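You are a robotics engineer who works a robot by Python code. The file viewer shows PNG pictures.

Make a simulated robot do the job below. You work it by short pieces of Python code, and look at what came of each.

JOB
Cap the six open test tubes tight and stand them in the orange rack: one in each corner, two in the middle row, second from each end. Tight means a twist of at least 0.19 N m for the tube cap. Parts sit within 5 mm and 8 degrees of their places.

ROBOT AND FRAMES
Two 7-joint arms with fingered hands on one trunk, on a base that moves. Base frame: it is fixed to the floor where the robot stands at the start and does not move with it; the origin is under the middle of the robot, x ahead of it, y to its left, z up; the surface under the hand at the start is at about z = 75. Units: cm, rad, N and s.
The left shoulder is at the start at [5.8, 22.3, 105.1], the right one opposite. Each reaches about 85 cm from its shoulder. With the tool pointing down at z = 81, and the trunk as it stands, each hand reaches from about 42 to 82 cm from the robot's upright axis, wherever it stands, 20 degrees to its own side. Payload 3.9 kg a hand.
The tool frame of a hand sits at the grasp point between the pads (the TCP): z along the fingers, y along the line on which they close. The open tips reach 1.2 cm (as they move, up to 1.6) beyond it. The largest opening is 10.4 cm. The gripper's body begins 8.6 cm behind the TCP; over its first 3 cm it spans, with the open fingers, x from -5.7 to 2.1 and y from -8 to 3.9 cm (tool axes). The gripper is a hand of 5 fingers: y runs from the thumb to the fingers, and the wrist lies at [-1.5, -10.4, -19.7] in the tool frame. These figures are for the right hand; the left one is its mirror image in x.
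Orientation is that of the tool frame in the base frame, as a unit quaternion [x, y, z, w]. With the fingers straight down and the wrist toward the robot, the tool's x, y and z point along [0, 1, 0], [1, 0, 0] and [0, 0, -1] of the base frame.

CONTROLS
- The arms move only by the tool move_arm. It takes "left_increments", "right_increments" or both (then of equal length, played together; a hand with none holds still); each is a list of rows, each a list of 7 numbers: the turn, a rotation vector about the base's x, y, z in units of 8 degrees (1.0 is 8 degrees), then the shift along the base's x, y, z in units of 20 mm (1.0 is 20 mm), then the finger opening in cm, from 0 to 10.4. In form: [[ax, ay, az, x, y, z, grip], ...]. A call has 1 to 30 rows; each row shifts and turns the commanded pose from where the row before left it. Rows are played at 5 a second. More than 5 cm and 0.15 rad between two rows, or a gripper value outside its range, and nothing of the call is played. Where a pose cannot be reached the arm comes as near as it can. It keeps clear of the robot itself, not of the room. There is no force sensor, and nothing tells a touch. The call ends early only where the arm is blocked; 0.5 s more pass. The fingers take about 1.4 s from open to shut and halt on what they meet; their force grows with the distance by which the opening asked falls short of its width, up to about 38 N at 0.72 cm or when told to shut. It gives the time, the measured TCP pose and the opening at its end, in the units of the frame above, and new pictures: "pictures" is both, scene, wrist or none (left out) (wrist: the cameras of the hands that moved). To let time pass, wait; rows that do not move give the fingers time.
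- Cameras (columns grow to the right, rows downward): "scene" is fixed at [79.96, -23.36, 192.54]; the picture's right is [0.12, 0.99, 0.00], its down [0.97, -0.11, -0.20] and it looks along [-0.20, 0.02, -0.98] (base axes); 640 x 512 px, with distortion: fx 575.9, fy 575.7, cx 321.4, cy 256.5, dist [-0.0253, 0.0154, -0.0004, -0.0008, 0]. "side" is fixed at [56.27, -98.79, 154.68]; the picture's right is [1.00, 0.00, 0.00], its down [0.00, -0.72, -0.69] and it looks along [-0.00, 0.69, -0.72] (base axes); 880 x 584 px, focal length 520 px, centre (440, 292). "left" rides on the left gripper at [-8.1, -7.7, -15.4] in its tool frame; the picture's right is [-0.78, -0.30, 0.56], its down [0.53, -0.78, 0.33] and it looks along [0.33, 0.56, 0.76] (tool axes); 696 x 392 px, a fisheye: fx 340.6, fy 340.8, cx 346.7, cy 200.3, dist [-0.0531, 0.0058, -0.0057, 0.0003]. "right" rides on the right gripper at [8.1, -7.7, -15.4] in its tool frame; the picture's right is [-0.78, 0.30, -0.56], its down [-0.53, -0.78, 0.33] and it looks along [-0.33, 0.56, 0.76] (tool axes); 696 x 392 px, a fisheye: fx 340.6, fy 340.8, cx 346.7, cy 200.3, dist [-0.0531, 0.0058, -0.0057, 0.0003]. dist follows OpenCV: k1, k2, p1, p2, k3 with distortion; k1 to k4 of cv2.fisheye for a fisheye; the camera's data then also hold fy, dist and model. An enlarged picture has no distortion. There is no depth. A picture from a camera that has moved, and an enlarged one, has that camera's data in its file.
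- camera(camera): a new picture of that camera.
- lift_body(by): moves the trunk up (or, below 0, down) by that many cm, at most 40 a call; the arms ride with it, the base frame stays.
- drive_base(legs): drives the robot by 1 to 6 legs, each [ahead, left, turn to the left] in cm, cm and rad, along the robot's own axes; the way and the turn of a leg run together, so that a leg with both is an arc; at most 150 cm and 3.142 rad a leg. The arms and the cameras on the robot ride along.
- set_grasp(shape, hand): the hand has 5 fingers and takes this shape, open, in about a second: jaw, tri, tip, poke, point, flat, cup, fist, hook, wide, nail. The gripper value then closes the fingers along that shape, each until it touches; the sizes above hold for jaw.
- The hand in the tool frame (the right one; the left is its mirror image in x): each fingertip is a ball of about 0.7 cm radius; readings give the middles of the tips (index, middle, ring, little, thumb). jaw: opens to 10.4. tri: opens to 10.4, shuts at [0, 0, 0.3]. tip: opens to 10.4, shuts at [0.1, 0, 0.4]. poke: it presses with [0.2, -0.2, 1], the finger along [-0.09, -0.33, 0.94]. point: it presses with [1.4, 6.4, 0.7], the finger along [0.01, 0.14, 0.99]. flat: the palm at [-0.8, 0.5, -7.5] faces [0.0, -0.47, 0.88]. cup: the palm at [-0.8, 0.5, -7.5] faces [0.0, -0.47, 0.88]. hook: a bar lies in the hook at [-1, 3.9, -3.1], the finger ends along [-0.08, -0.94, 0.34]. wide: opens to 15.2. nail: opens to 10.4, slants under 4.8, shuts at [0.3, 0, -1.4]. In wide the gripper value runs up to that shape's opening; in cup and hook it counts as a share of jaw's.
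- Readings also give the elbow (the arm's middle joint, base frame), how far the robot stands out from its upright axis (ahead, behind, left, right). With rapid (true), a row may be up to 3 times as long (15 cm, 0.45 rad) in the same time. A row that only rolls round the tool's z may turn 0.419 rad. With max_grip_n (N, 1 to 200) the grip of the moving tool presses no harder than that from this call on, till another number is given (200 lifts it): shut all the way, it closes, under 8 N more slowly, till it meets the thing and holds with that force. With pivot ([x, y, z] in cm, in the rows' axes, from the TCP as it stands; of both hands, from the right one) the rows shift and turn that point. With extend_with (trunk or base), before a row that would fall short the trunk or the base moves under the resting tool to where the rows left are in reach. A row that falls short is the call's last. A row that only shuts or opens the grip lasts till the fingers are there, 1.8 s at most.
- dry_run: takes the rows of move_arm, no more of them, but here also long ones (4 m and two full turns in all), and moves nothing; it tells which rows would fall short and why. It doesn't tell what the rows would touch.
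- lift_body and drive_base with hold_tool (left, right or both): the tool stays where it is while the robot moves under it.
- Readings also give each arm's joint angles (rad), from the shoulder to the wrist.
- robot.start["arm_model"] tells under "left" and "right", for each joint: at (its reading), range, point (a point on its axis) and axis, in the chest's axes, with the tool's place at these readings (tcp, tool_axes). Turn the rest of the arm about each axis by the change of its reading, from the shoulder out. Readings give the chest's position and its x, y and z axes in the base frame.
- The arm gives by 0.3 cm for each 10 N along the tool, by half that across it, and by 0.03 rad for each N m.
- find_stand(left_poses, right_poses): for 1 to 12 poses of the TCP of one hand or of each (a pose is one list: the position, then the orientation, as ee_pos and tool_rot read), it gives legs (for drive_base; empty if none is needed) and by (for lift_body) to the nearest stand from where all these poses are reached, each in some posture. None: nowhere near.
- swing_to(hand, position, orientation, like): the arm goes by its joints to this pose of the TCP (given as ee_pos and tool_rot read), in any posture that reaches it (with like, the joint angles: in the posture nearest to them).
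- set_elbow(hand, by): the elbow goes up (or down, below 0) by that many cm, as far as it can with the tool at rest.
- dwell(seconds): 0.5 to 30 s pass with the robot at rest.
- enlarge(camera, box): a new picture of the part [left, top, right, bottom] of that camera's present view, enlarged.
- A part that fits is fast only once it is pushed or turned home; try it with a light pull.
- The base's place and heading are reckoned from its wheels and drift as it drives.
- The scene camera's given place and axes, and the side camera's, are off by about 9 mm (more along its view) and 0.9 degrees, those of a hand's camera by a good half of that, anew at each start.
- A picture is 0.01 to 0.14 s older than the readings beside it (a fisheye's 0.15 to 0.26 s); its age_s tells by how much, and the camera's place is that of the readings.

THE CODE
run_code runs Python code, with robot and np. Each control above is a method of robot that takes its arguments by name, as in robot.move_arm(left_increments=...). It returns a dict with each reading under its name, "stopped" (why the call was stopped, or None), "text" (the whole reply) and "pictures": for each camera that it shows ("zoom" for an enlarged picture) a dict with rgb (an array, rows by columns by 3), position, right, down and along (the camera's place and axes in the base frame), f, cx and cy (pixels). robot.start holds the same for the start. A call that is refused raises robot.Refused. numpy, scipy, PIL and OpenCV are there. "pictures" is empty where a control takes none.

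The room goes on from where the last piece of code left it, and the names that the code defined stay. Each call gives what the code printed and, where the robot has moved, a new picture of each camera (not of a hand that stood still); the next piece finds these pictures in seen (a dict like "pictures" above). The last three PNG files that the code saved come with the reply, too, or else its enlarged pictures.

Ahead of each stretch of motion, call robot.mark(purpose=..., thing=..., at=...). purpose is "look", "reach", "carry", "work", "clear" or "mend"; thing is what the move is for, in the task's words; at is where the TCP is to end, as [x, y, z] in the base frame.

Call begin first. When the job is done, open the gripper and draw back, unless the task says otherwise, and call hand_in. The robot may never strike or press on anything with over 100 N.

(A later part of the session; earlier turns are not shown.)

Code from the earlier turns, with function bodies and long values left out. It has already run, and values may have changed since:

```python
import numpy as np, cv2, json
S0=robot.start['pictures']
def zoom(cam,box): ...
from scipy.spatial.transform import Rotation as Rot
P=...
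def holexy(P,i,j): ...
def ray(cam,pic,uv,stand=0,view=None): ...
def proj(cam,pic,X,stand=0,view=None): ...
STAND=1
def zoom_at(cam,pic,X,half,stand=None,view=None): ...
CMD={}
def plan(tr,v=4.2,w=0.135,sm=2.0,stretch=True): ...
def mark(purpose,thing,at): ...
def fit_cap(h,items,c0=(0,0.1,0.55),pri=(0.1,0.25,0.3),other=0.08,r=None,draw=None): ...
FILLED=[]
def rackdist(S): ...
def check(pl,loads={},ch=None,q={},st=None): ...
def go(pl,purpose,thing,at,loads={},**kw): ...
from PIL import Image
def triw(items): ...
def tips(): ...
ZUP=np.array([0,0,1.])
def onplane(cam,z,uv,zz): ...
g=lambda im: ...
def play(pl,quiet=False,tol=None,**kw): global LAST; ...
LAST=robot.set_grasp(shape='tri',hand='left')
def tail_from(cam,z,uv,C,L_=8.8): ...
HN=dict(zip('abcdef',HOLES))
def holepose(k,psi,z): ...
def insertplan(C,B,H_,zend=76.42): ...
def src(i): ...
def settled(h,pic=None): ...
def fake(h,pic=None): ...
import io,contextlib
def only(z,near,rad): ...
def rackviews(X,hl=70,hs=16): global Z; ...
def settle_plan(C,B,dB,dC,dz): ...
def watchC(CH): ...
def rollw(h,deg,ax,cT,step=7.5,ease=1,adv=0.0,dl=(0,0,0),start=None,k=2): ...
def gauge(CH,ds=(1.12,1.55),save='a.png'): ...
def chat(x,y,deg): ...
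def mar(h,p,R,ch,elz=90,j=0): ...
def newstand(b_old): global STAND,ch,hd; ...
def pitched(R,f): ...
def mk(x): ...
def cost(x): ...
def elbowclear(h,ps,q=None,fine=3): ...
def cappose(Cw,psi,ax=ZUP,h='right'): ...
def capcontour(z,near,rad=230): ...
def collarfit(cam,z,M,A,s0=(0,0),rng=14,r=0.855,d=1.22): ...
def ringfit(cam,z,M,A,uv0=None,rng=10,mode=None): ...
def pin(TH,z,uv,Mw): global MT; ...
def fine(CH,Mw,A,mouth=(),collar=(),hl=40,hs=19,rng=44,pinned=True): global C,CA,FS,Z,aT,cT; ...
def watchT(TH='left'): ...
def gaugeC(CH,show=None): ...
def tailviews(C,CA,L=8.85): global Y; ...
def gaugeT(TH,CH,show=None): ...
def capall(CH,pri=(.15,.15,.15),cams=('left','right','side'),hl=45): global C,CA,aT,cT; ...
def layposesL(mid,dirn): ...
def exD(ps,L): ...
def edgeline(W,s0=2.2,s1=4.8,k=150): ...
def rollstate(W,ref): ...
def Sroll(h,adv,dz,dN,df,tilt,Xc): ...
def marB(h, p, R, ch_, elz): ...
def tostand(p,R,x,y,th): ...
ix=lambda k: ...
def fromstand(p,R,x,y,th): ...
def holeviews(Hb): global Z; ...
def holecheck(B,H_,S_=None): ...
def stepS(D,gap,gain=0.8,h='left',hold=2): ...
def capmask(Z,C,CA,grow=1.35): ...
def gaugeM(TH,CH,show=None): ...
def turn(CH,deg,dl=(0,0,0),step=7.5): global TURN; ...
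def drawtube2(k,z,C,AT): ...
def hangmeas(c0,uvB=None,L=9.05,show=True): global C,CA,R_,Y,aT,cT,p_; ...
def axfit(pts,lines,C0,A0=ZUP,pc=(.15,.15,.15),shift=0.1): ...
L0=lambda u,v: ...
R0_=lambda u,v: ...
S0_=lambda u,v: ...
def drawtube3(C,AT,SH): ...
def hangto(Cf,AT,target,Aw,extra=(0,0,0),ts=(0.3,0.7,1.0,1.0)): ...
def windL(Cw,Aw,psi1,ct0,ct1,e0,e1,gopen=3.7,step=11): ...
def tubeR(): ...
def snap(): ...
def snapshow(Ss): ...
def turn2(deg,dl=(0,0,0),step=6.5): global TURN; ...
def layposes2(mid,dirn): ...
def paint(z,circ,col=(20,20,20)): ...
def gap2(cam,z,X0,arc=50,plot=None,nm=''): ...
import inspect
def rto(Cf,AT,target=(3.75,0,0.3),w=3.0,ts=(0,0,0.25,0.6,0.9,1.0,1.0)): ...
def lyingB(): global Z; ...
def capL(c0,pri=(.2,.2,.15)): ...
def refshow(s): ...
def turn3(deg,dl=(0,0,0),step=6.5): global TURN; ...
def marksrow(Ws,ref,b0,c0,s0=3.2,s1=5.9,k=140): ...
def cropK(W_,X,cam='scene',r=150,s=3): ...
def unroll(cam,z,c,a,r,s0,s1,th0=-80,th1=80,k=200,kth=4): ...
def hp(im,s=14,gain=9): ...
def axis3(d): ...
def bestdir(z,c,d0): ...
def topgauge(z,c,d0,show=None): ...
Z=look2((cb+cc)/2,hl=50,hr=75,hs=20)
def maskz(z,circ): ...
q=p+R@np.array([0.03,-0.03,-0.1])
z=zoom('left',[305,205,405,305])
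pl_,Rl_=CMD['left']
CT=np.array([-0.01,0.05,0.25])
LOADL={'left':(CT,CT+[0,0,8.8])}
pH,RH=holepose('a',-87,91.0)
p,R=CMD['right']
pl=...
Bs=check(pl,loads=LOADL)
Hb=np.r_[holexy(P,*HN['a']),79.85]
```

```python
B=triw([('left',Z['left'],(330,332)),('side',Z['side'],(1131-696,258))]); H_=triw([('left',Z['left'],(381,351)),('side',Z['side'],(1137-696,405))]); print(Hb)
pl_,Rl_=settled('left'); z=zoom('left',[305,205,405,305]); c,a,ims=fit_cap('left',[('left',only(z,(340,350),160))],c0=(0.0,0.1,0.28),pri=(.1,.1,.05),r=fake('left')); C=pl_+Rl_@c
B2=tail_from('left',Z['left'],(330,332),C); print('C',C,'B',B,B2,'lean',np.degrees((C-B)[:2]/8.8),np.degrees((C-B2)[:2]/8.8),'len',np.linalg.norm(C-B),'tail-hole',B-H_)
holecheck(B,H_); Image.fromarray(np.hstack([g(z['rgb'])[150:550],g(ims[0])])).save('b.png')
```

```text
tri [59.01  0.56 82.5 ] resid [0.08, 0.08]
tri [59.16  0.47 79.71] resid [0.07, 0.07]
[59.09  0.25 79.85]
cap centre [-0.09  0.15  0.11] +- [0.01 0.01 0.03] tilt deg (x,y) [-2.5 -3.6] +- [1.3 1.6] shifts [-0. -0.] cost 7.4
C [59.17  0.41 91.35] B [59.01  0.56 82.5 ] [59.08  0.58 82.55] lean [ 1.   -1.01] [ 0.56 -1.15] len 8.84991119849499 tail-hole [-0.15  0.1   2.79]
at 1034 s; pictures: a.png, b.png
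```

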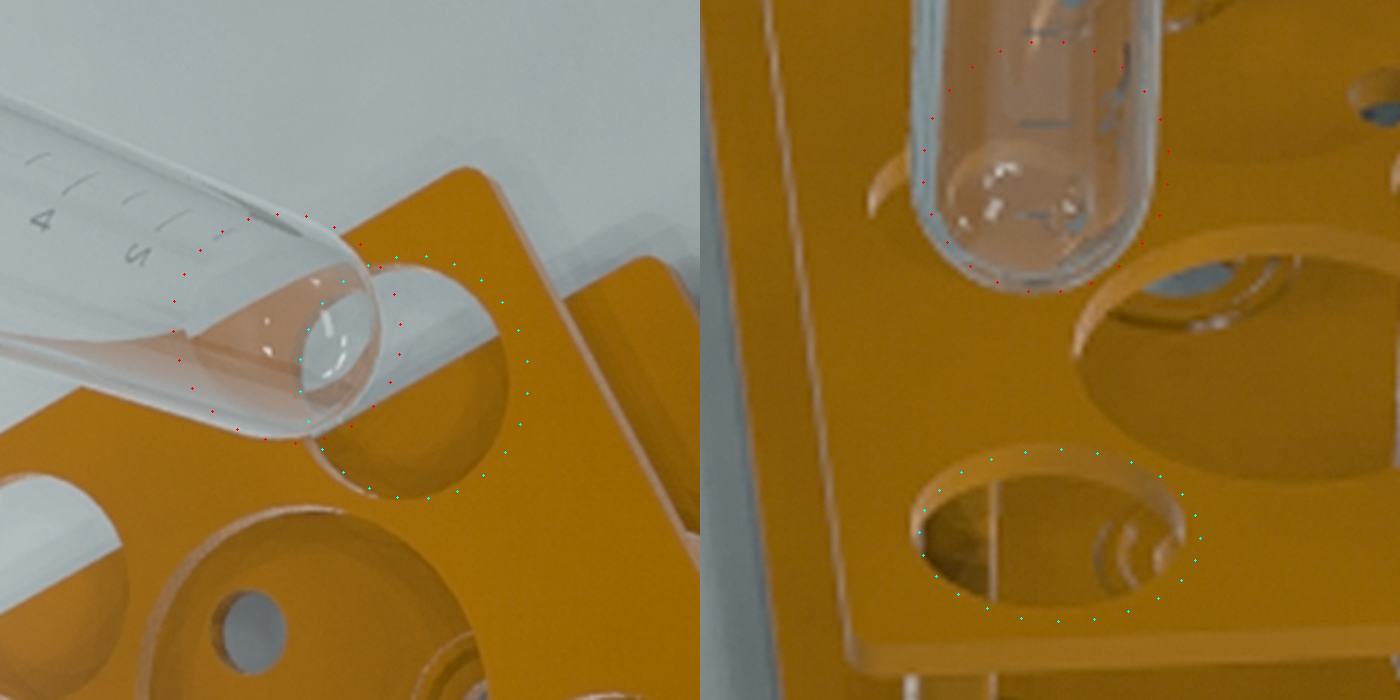

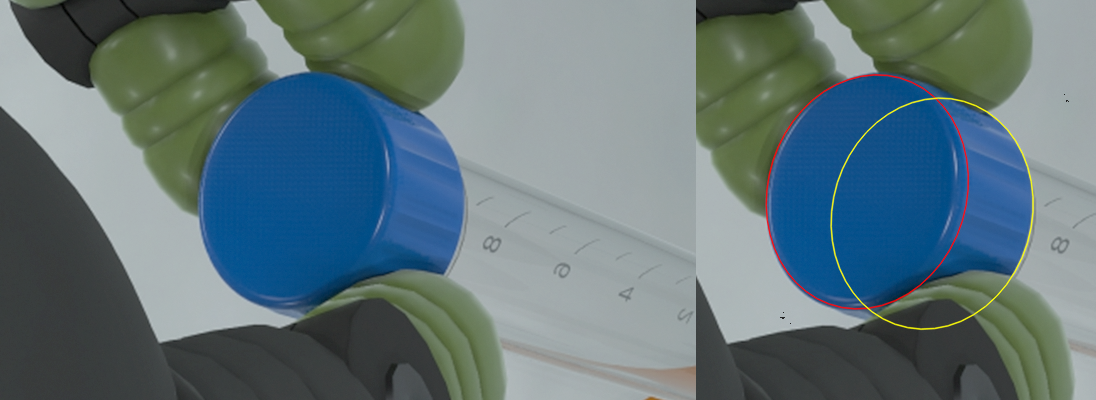

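```python
c=np.array([-0.03,0.2,0.2]); C=pl_+Rl_@c; print(C,np.degrees((C-B)[:2]/8.8))
pl=insertplan(C,B,H_,zend=77.2); Bs=check(pl)
go(pl,'carry','test tube',pl['left'][-1][0]); tips(); Hh=H_.copy(); rackviews(Hh)
```

```text
[59.23  0.36 91.26] [ 1.4  -1.34]
left: arm-table 25.5 hand-table 9.4 rack 2.0(row 9) joint margin 0.42(j3) maxdq 0.02 ikerr 0.000 end q [ 1.88  1.28 -2.14  1.93  2.12 -0.77 -1.07] elbow [ 38.  31. 115.]
left-right clearance [25.8 25.8 25.8 25.9 25.8 25.7 25.7 25.7 25.7 25.7 25.7 25.7]
rows 11 | every row is in reach
left t=1036.5 pos [58.99  0.62 85.97] err [0.15 0.03 0.27] rot err [ 0. -0.  0.] grip 1.39
left w 1.39 [[-0.91, 1.14, 0.25], [0.92, 1.0, 0.35], [0.04, -1.07, 0.04]]
right w 4.92 [[0.82, 3.21, 0.49], [-0.83, 3.14, 0.46], [-0.01, -3.25, 0.14]]
at 1037 s; pictures: scene, left, side, a.png
```

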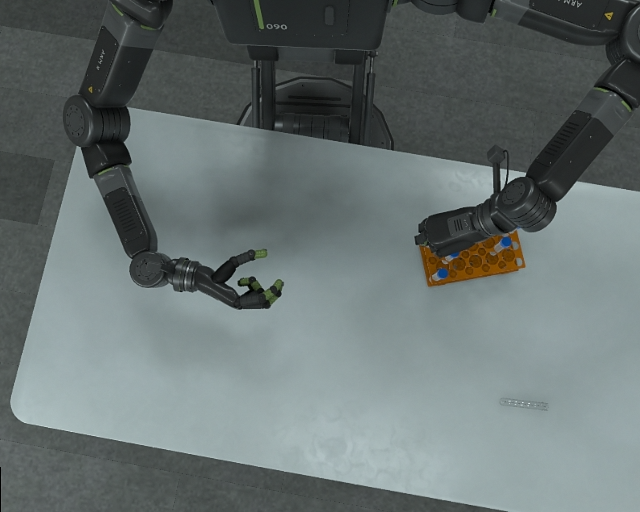

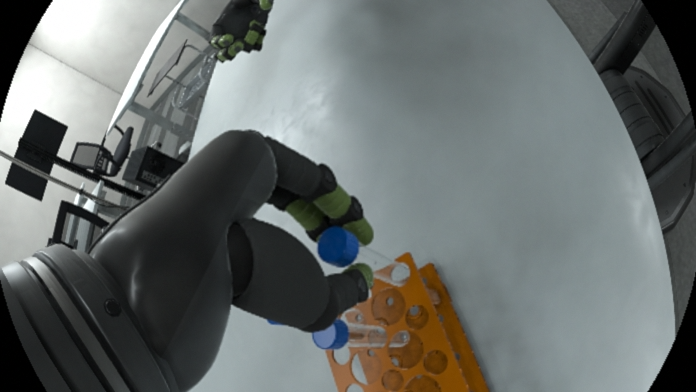

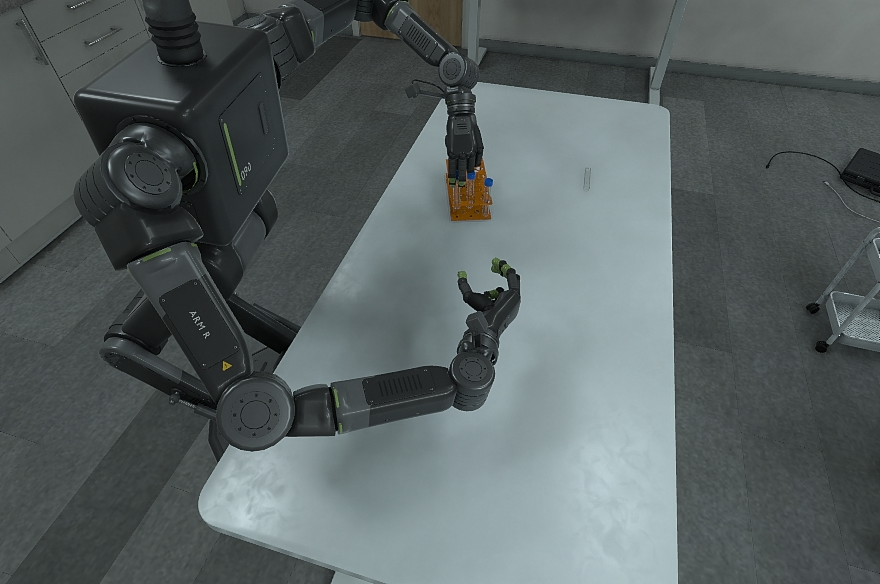

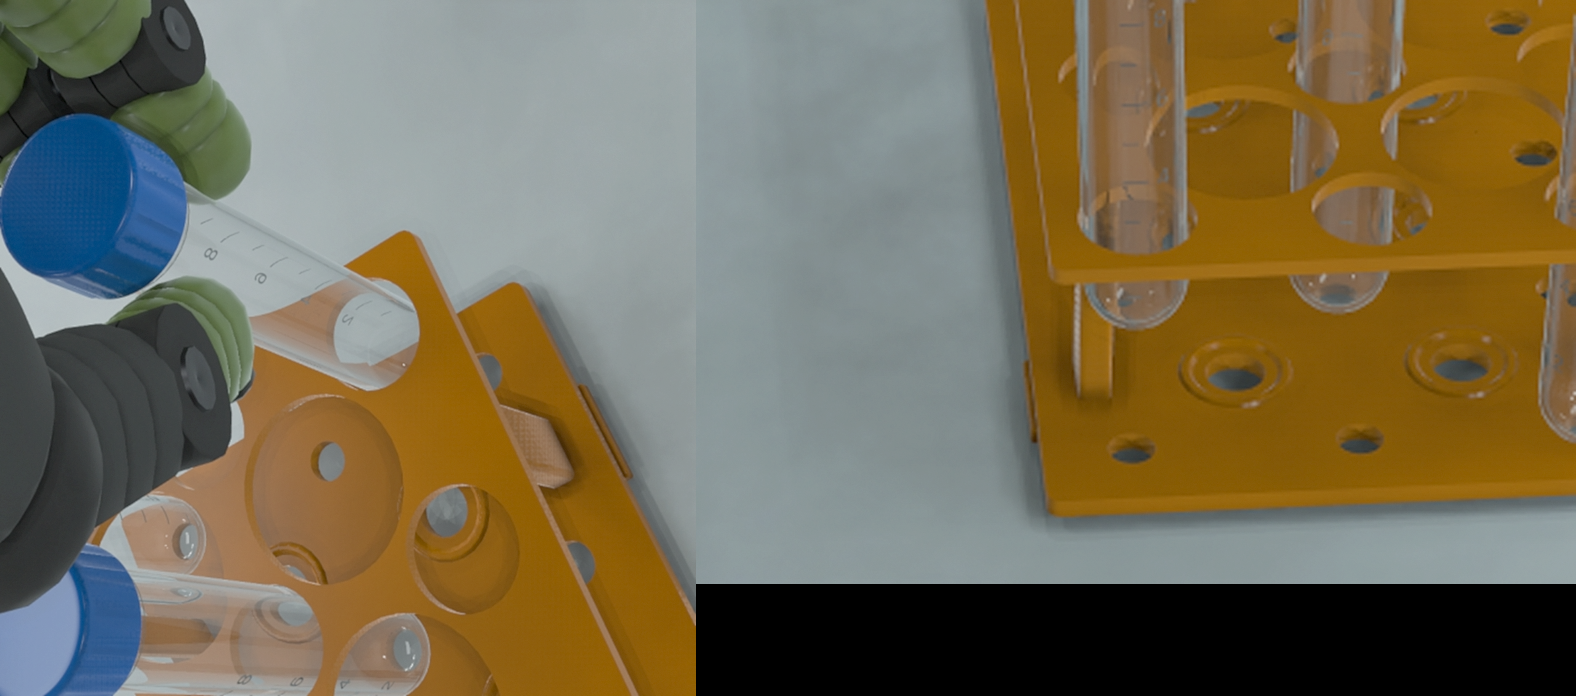

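```python
Zr=dict(Z); zr_=zoom_at('right',robot.camera(camera='right')['pictures']['right'],Hh+ZUP*2,48); zs_=zoom_at('side',S0['side'],Hh+ZUP*2,24); zl_=zoom_at('left',robot.camera(camera='left')['pictures']['left'],Hh+ZUP*3,80)
Image.fromarray(np.hstack([g(zl_['rgb'])[56:640],g(zr_['rgb'])[56:640],g(zs_['rgb'])[:,200:750]])).save('a.png'); print(settled('left')[0],Hh)
```

```text
[59.09  0.66 85.96] [59.16  0.47 79.71]
at 1037 s; pictures: a.png
```

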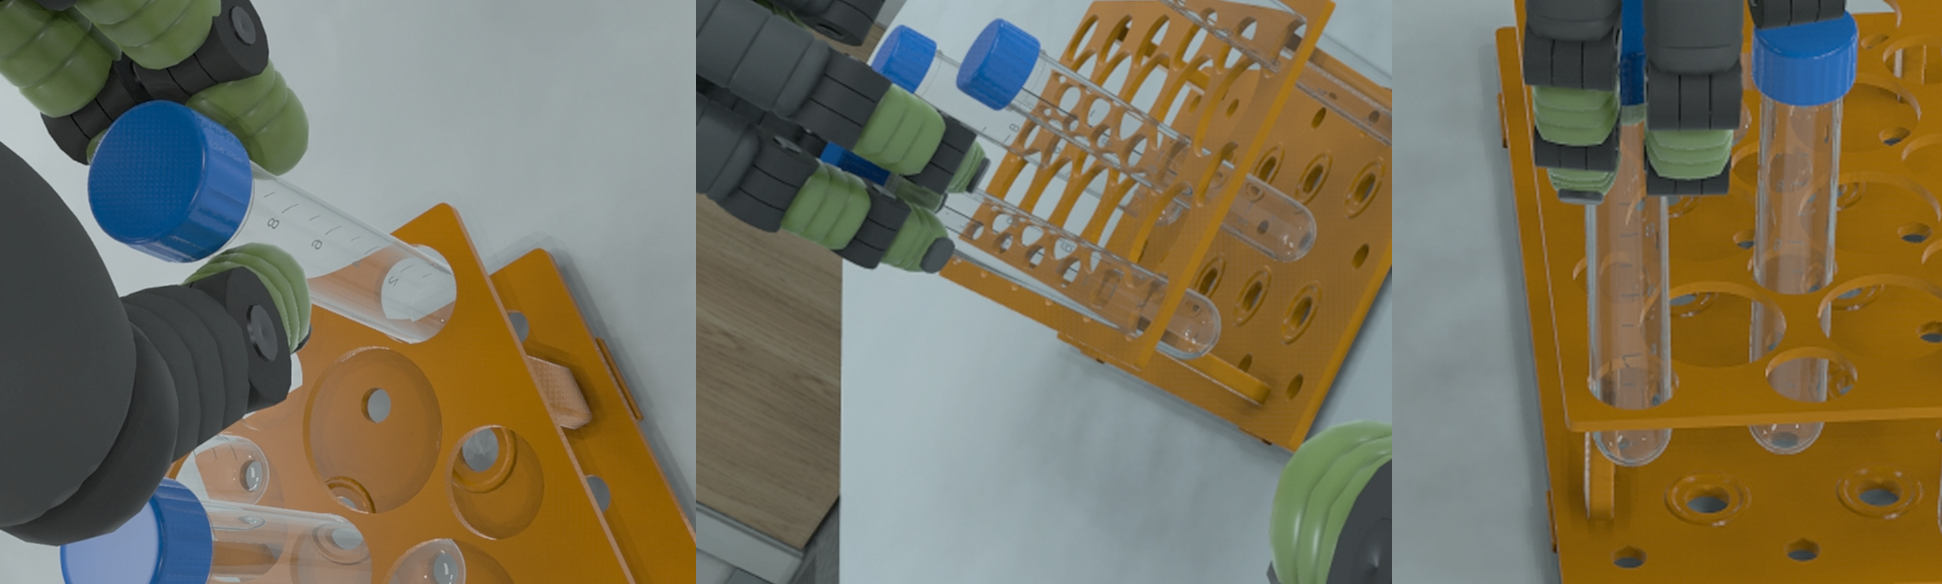

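```python
Y={'left':zl_,'right':zr_,'side':zs_}
B=triw([('right',zr_,R0_(1186,323)),('side',zs_,S0_(1632,427))]); S_=triw([('right',zr_,R0_(1296,386)),('side',zs_,S0_(1630,557))]); H2=triw([('left',zl_,L0(411,293)),('side',zs_,S0_(1633,381))])
Hs=onplane('side',zs_,S0_(1633,381),79.8); Ss=onplane('side',zs_,S0_(1630,557),75.5); print('by side: hole',Hs,'seat',Ss)
pl_,Rl_=settled('left'); c,a,ims=fit_cap('left',[('left',only(zl_,L0(170,181),100))],c0=(0.0,0.4,-1.1),pri=(.3,.3,.3),r=fake('left')); C=pl_+Rl_@c; print('C',C,'axis',np.degrees((Rl_@a)[:2]),'B',B,'S',S_,'H',H2,'C-H',C-H2,'B-S',B-S_,'len',np.linalg.norm(C-B)); Image.fromarray(g(ims[0])).save('b.png')
```

```text
tri [59.28  0.79 78.49] resid [0.17, 0.17]
tri [59.27  0.93 75.19] resid [0.13, 0.13]
tri [59.16  0.46 79.85] resid [0.08, 0.08]
by side: hole [59.09  0.47 79.8 ] seat [59.12  0.5  75.5 ]
cap centre [-0.3   0.29 -1.49] +- [0.04 0.03 0.06] tilt deg (x,y) [-0.5  3.3] +- [1.3 1.6] shifts [ 0. -0.] cost 3.5
C [58.77  0.38 87.45] axis [-2.02 -2.2 ] B [59.28  0.79 78.49] S [59.27  0.93 75.19] H [59.16  0.46 79.85] C-H [-0.4  -0.07  7.6 ] B-S [ 0.01 -0.13  3.3 ] len 8.981780649210902
at 1037 s; pictures: b.png
```

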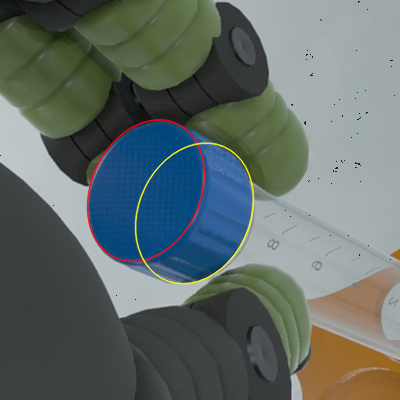

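```python
c=np.array([-0.18,0.4,-1.35]); C=pl_+Rl_@c; B=np.array([59.16,0.42,78.62]); print(C,np.linalg.norm(C-B))
pl=settle_plan(C,B,np.array([0,0.05,0]),np.array([0.24,0.14,0]),2.4); p,R,_=pl['left'][-1]
full={'left':pl['left']+[(p,R,3.0),(p+ZUP*2,R,3.0),(p+ZUP*4.5,R,3.0)]}; Bs=check(full)
print([np.round([(np.hypot(np.maximum(np.linalg.norm(b[0][:,:2]-holexy(P,*HN[k_]),axis=1)-1.0,0),np.maximum(b[0][:,2]-85.5,0))-b[0][:,3]).min() for b in Bs['left']],2) for k_ in 'bc'])
```

```text
[58.9   0.28 87.32] 8.700338944855902
left: arm-table 23.1 hand-table 7.1 rack 1.4(row 5) joint margin 0.45(j3) maxdq 0.06 ikerr 0.000 end q [ 1.89  1.28 -2.09  1.91  2.15 -0.85 -1.05] elbow [ 38.  31. 116.]
left-right clearance [25.7 25.7 25.8 25.8 25.8 25.8 25.2 25.2 25.2]
[array([4.33, 4.09, 3.49, 2.81, 2.13, 1.86, 1.86, 3.71, 4.86]), array([2.03, 1.92, 1.72, 1.5 , 1.46, 1.38, 1.46, 1.53, 2.32])]
at 1037 s; pictures: none, as the robot has not moved
```

```python
p,R=CMD['left']; pE,RE,_=pl['left'][-1]; rv=Rot.from_matrix(RE@R.T).as_rotvec(); dp=pE-p
L_=[(p,R,0.0)]+[(p+dp*[a_,a_,b_],Rot.from_rotvec(rv*a_).as_matrix()@R,0.0) for a_,b_ in((0.5,0.08),(0.9,0.25),(1,0.5),(1,0.72),(1,0.88),(1,0.97),(1,1))]
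go({'left':L_},'carry','test tube',L_[-1][0]); tips()
zr_=zoom_at('right',robot.camera(camera='right')['pictures']['right'],Hh+ZUP*1,48); zs_=zoom_at('side',S0['side'],Hh+ZUP*0.5,24); zl_=zoom_at('left',robot.camera(camera='left')['pictures']['left'],Hh+ZUP*2,80)
Image.fromarray(np.hstack([g(zl_['rgb'])[56:640],g(zr_['rgb'])[56:640],g(zs_['rgb'])[:,200:750]])).save('a.png'); print(settled('left')[0])
```

```text
rows 7 | every row is in reach
left t=1038.2 pos [59.1   0.79 83.49] err [0.06 0.07 0.2 ] rot err [-0.   -0.    0.01] grip 1.38
left w 1.38 [[-0.91, 1.14, 0.25], [0.92, 1.0, 0.35], [0.04, -1.07, 0.04]]
right w 4.92 [[0.82, 3.21, 0.49], [-0.83, 3.14, 0.46], [-0.01, -3.25, 0.14]]
[59.4   0.76 83.6 ]
at 1038 s; pictures: scene, left, side, a.png
```

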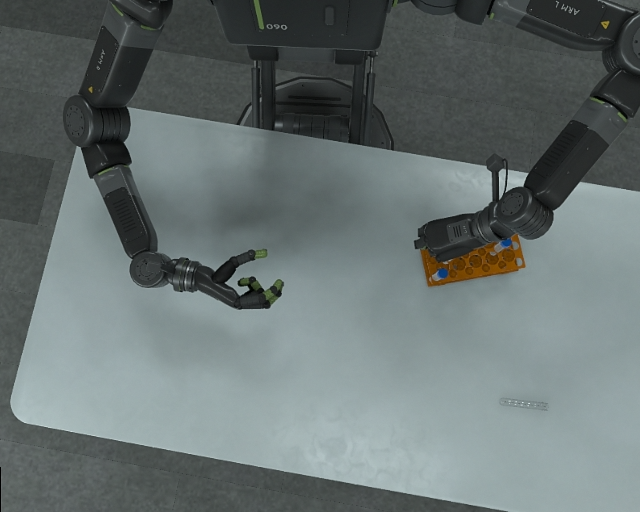

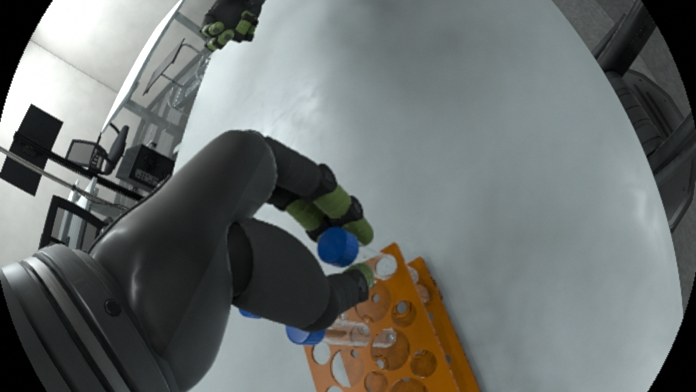

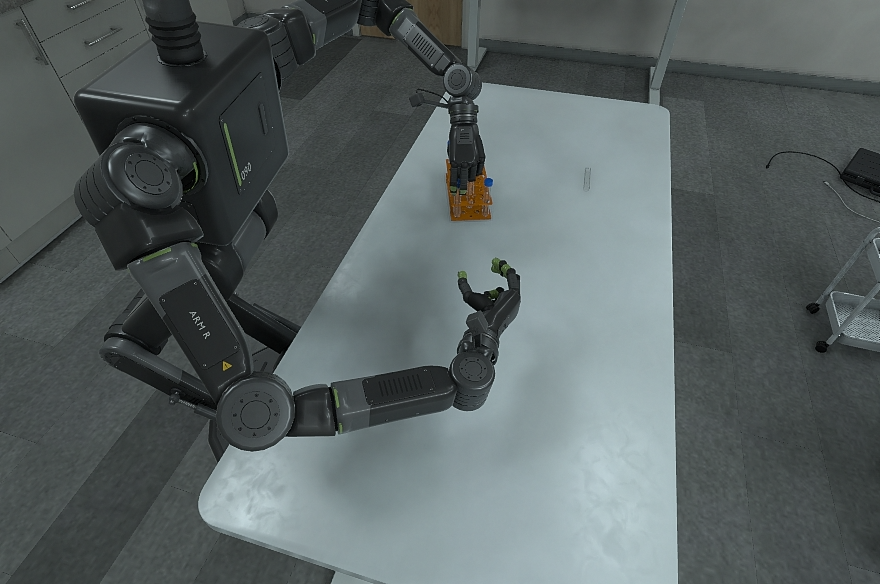

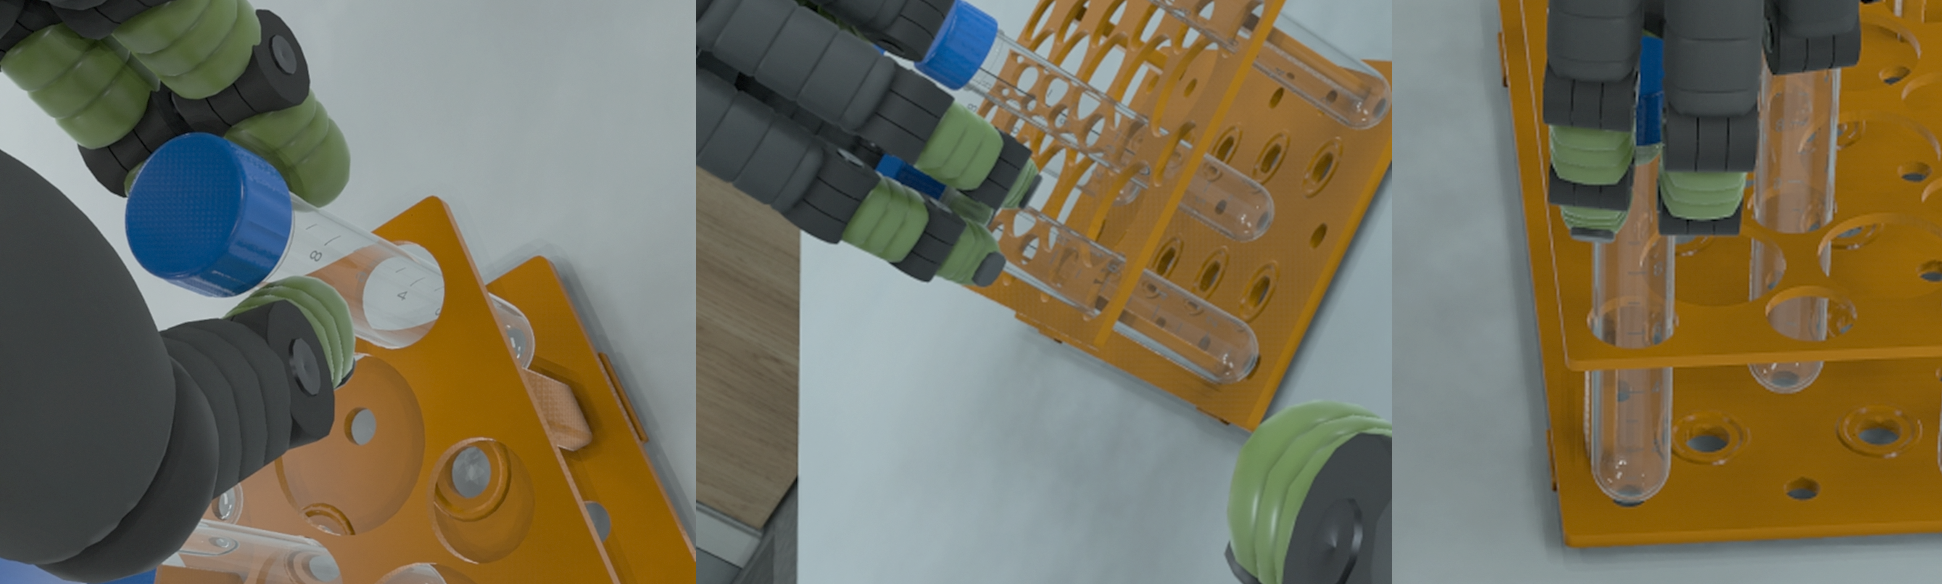

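```python
p,R=CMD['left']; q=p-ZUP*0.2
mark('carry','test tube',q); play({'left':[(p,R,0.0),(q,R,0.0),(q,R,0.0)]})
q2=q+R@np.array([0,0.15,0]); mark('clear','test tube',q+ZUP*8); play({'left':[(q,R,0.0),(q,R,2.2),(q2,R,3.3),(q2+ZUP*0.8,R,3.4),(q2+ZUP*2.4,R,3.4),(q2+ZUP*4.6,R,3.4),(q2+ZUP*6.8,R,3.4),(q2+ZUP*8,R,3.4)]}); FILLED.append(ix('a')); tips(); print(FILLED)
zr_=zoom_at('right',robot.camera(camera='right')['pictures']['right'],Hh+ZUP*1+[2,5,0],58); zs_=zoom_at('side',S0['side'],Hh+ZUP*3+[3,7,0],44)
Image.fromarray(np.hstack([g(zr_['rgb'])[56:640],g(zs_['rgb'])])).save('a.png')
```

```text
left t=1038.9 pos [59.2   0.89 83.49] err [0.16 0.17 0.4 ] rot err [-0.   -0.    0.01] grip 1.39
left t=1041.5 pos [59.15  0.6  91.66] err [0.1  0.03 0.56] rot err [-0.   -0.    0.01] grip 3.55
left w 3.55 [[-0.89, 2.41, 0.38], [0.89, 2.4, 0.31], [0.0, -2.48, 0.3]]
right w 4.92 [[0.82, 3.21, 0.49], [-0.83, 3.14, 0.46], [-0.01, -3.25, 0.14]]
[1, 2, 3, 4, 0]
at 1041 s; pictures: scene, left, side, a.png
```

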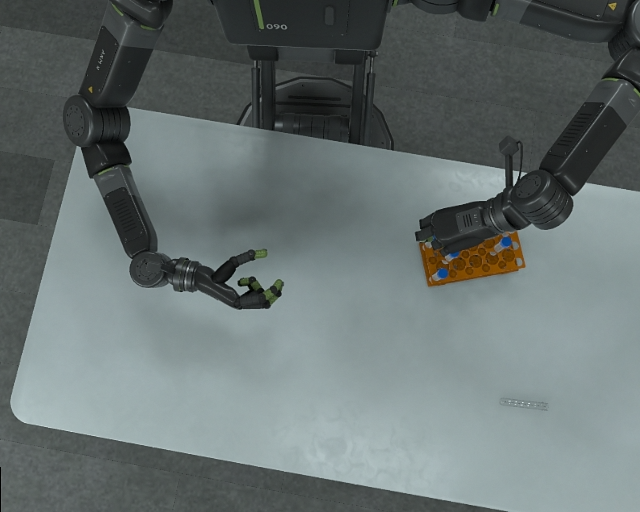

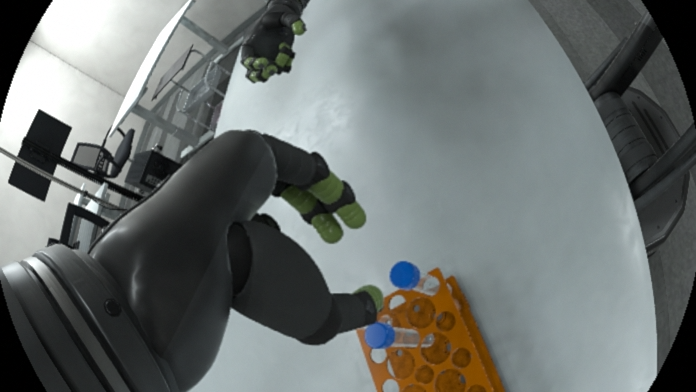

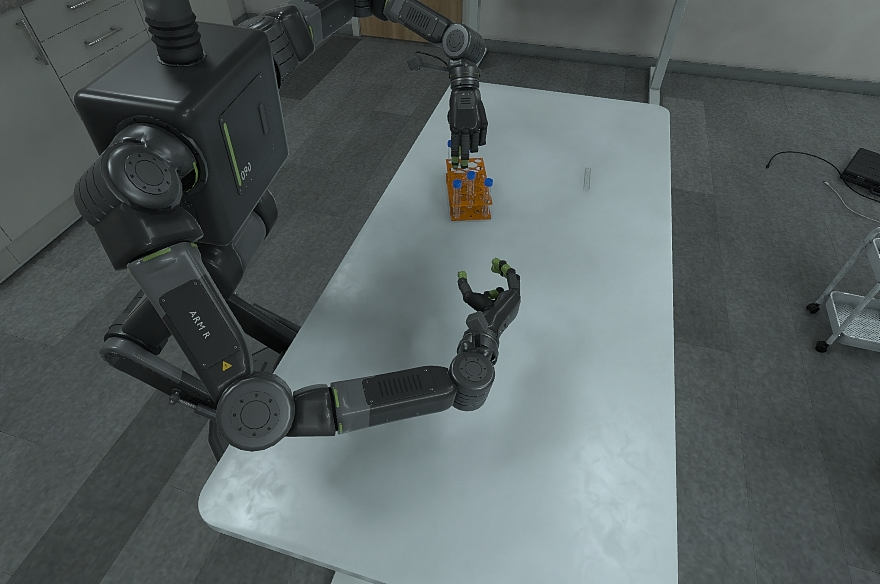

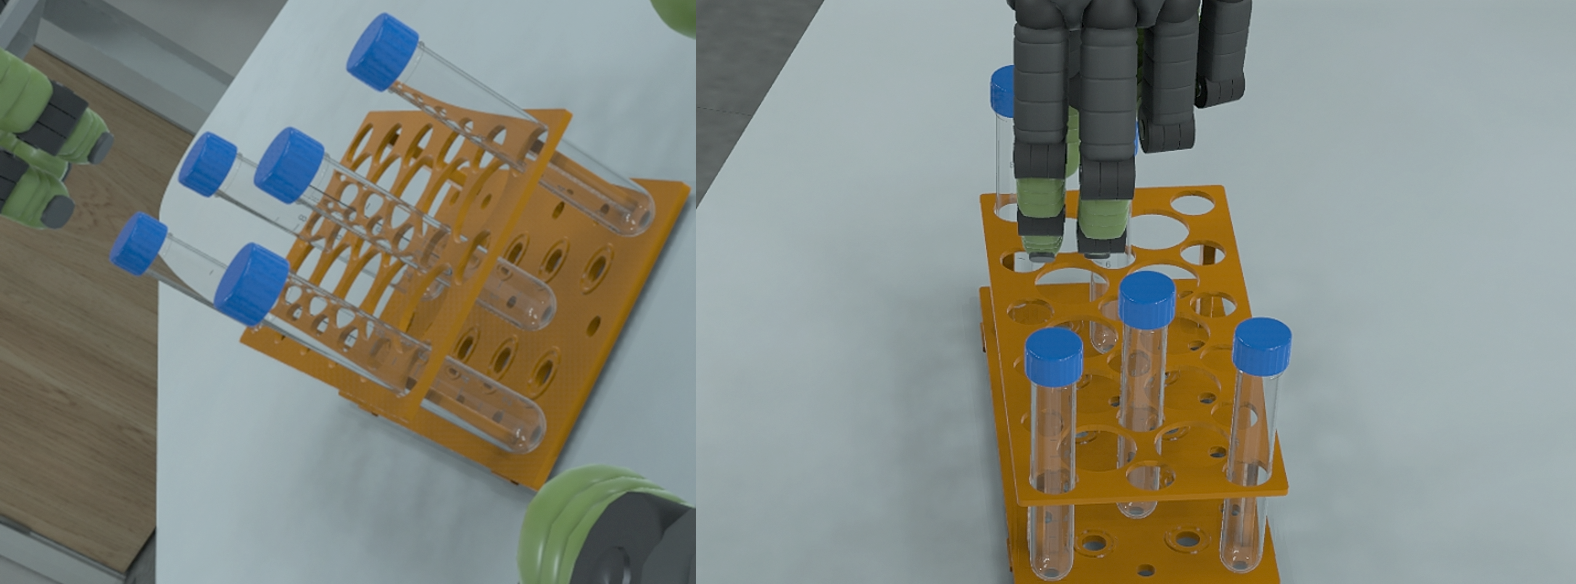

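```python
picR=robot.camera(camera='right')['pictures']['right']; GZ={}; ims=[]
px={'a':(251,284),'b':(382,52),'c':(289,165),'d':(208,165),'e':(139,244)}
for nm in 'abcde':
    o,d=ray('right',zr_,R0_(px[nm][0]+696,px[nm][1]),STAND); X0=np.r_[holexy(P,*HN[nm])+[0.1,0.2],85.05]; X=o+d/np.linalg.norm(d)*np.linalg.norm(X0-o); GZ[nm]=X; res=[]
    for hl in(22,19,16,13):
        z=zoom_at('right',picR,X-ZUP*0.5+np.random.randn(3)*0.1,hl); GZ[nm,hl]=z
        u=proj('right',z,np.array([X,X-ZUP]),STAND); r_=np.linalg.norm(u[1]-u[0])
        others=[(*proj('right',z,GZ_,STAND)[0],r_*1.3) for GZ_ in []]
        try:
            with contextlib.redirect_stdout(io.StringIO()): res.append(gap2('right',z,X,arc=35,nm=nm))
        except Exception as e: res.append(np.nan)
    print(nm,X.round(2),'dist %.1f'%np.linalg.norm(X-o),np.round(res,3)); ims.append(cv2.resize(g(GZ[nm,16]['rgb']),(390,390),interpolation=cv2.INTER_AREA))
Image.fromarray(np.hstack(ims)).save('a.png')
```

```text
a [59.25  0.42 84.89] dist 51.6 [0.28 0.28 0.28 0.28]
b [66.37  0.87 84.94] dist 52.4 [0.29 0.29 0.29 0.29]
c [62.57  4.05 84.82] dist 55.2 [0.26 0.26 0.26 0.26]
d [61.63 14.32 84.84] dist 65.2 [0.27 0.27 0.27 0.27]
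e [58.19 17.51 84.85] dist 68.4 [0.28 0.28 0.28 0.28]
at 1041 s; pictures: a.png
```

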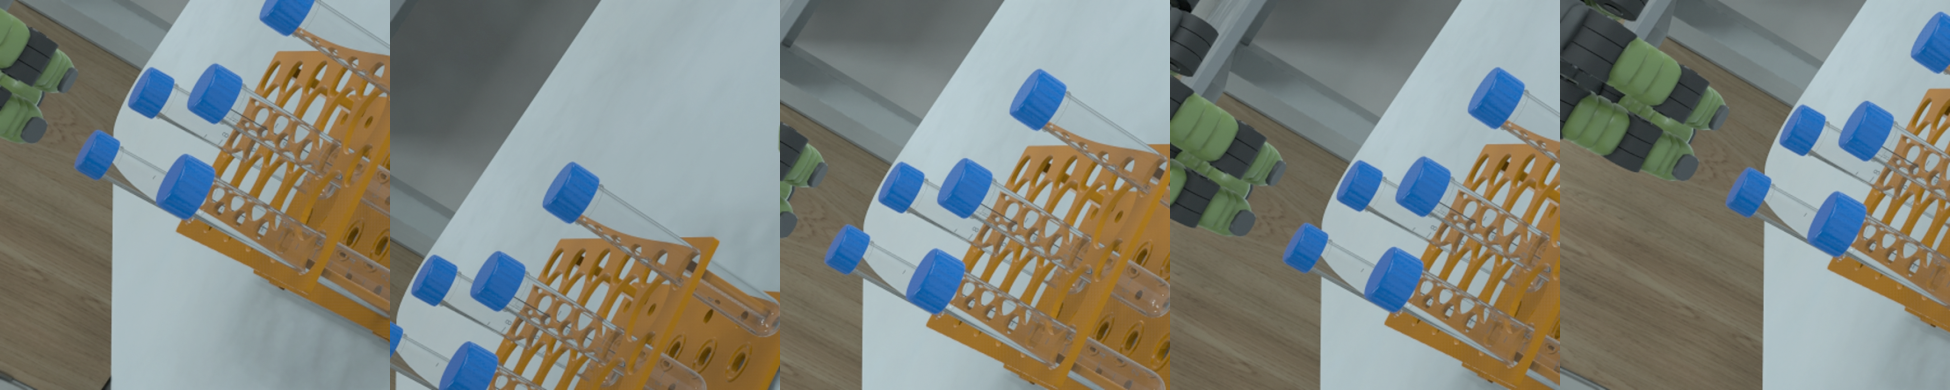

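```python
import inspect
sc=robot.camera(camera='scene')['pictures']['scene']; sd=robot.camera(camera='side')['pictures']['side']
Image.fromarray(cv2.resize(g(sc['rgb']),(1280,1024),interpolation=cv2.INTER_CUBIC)).save('a.png'); Image.fromarray(cv2.resize(g(sd['rgb']),(1760,1168),interpolation=cv2.INTER_CUBIC)).save('b.png')
print(LAST['text'])
print({k:v for k,v in P.items()})
```

```text
time: 1041.5
left_ee_pos: [59.15, 0.6, 91.66]
left_tool_rot: [0.999, 0.029, 0.0, 0.017]
left_grip_width: 3.55
left_shape: tri
left_fingertips: [[-0.89, 2.41, 0.38], [0.89, 2.4, 0.31], [2.48, -0.7, -5.45], [3.52, -0.79, -6.2], [0.0, -2.48, 0.3]]
left_joint angles: [1.92, 1.314, -1.995, 1.932, 2.14, -0.951, -0.977]
left_elbow: [36.93, 30.56, 115.72]
right_ee_pos: [62.35, -31.69, 88.81]
right_tool_rot: [-0.4, -0.582, -0.401, 0.584]
right_grip_width: 4.92
right_shape: tri
right_fingertips: [[0.82, 3.21, 0.49], [-0.83, 3.14, 0.46], [-2.48, -0.67, -5.57], [-3.69, -0.82, -6.23], [-0.01, -3.25, 0.14]]
right_joint angles: [0.721, 0.565, -0.846, 1.272, 2.487, -0.991, -0.138]
right_elbow: [30.51, -61.5, 92.17]
left joints allow a turn about the tool's z of: [2.618, -3.142]
trunk travel left (down, up): [-25.6, 13.6]
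robot x, y, heading: [15.59, -20.15, -0.159]
stands out: [55.9, 39.0, 60.7, 46.5]
chest position: [14.79, -19.66, 114.15]
chest axes: [[0.9848, -0.1602, -0.0672], [0.1605, 0.987, -0.0008], [0.0665, -0.01, 0.9977]]
{'cam_scene': array([-0.02, -0.  , -0.01, -0.28,  0.05, -2.22]), 'cam_side': array([-0.01, -0.  ,  0.  , -0.47, -0.2 ,  1.24]), 'cam_left': array([ 0.  , -0.  ,  0.01, -0.14,  0.22,  0.13]), 'cam_right': array([-0.  , -0.01,  0.  , -0.19,  0.29, -0.95]), 'rack': array([61.91,  9.03,  1.64]), 'rdim': array([ 3.42,  3.43, 79.8 , 75.56]), 'zcap': array([75.59]), 'cap1': array([ 27.09, -55.42]), 'cap2': array([ 51.57, -53.55]), 'cap3': array([ 74.78, -69.62]), 'cap4': array([ 82.94, -29.44]), 'cap5': array([ 87.87, -14.87]), 'cap6': array([76.69,  6.95]), 'stand1': array([0.1 , 0.04, 0.  ]), 'v_left_start': array([-0.  , -0.  ,  0.  , -0.02,  0.02,  0.02]), 'v_right_start': array([ 0.  ,  0.  , -0.  ,  0.01,  0.03,  0.02]), 'v_left_s1': array([ 0.  ,  0.  , -0.  , -0.06,  0.09, -0.02]), 'v_right_s1': array([-0.  , -0.  ,  0.  ,  0.  , -0.06, -0.  ]), 'v_right_s1b': array([ 0.  ,  0.  , -0.  , -0.02,  0.04, -0.01]), 'v_left_s1c': array([-0.  , -0.  ,  0.  ,  0.1 , -0.02, -0.04]), 'v_right_s1c': array([ 0.  ,  0.  ,  0.  , -0.01,  0.04, -0.01]), 'v_left_s1d': array([ 0.  , -0.  , -0.  , -0.01, -0.02,  0.03]), 'v_right_s1d': array([ 0.  ,  0.  , -0.  , -0.02,  0.01, -0.01]), 'v_right_s1e': array([-0.  , -0.  , -0.  ,  0.02, -0.04,  0.01]), 'v_left_s1e': array([-0.  , -0.  ,  0.  ,  0.01, -0.02,  0.  ]), 'stand2': array([0.08, 0.06, 0.  ]), 'v_left_v_E1': array([0., 0., 0., 0., 0., 0.]), 'stand3': array([ 0.2, -0.1,  0. ]), 'v_left_v_S3': array([0., 0., 0., 0., 0., 0.])}
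at 1041 s; pictures: a.png, b.png
```

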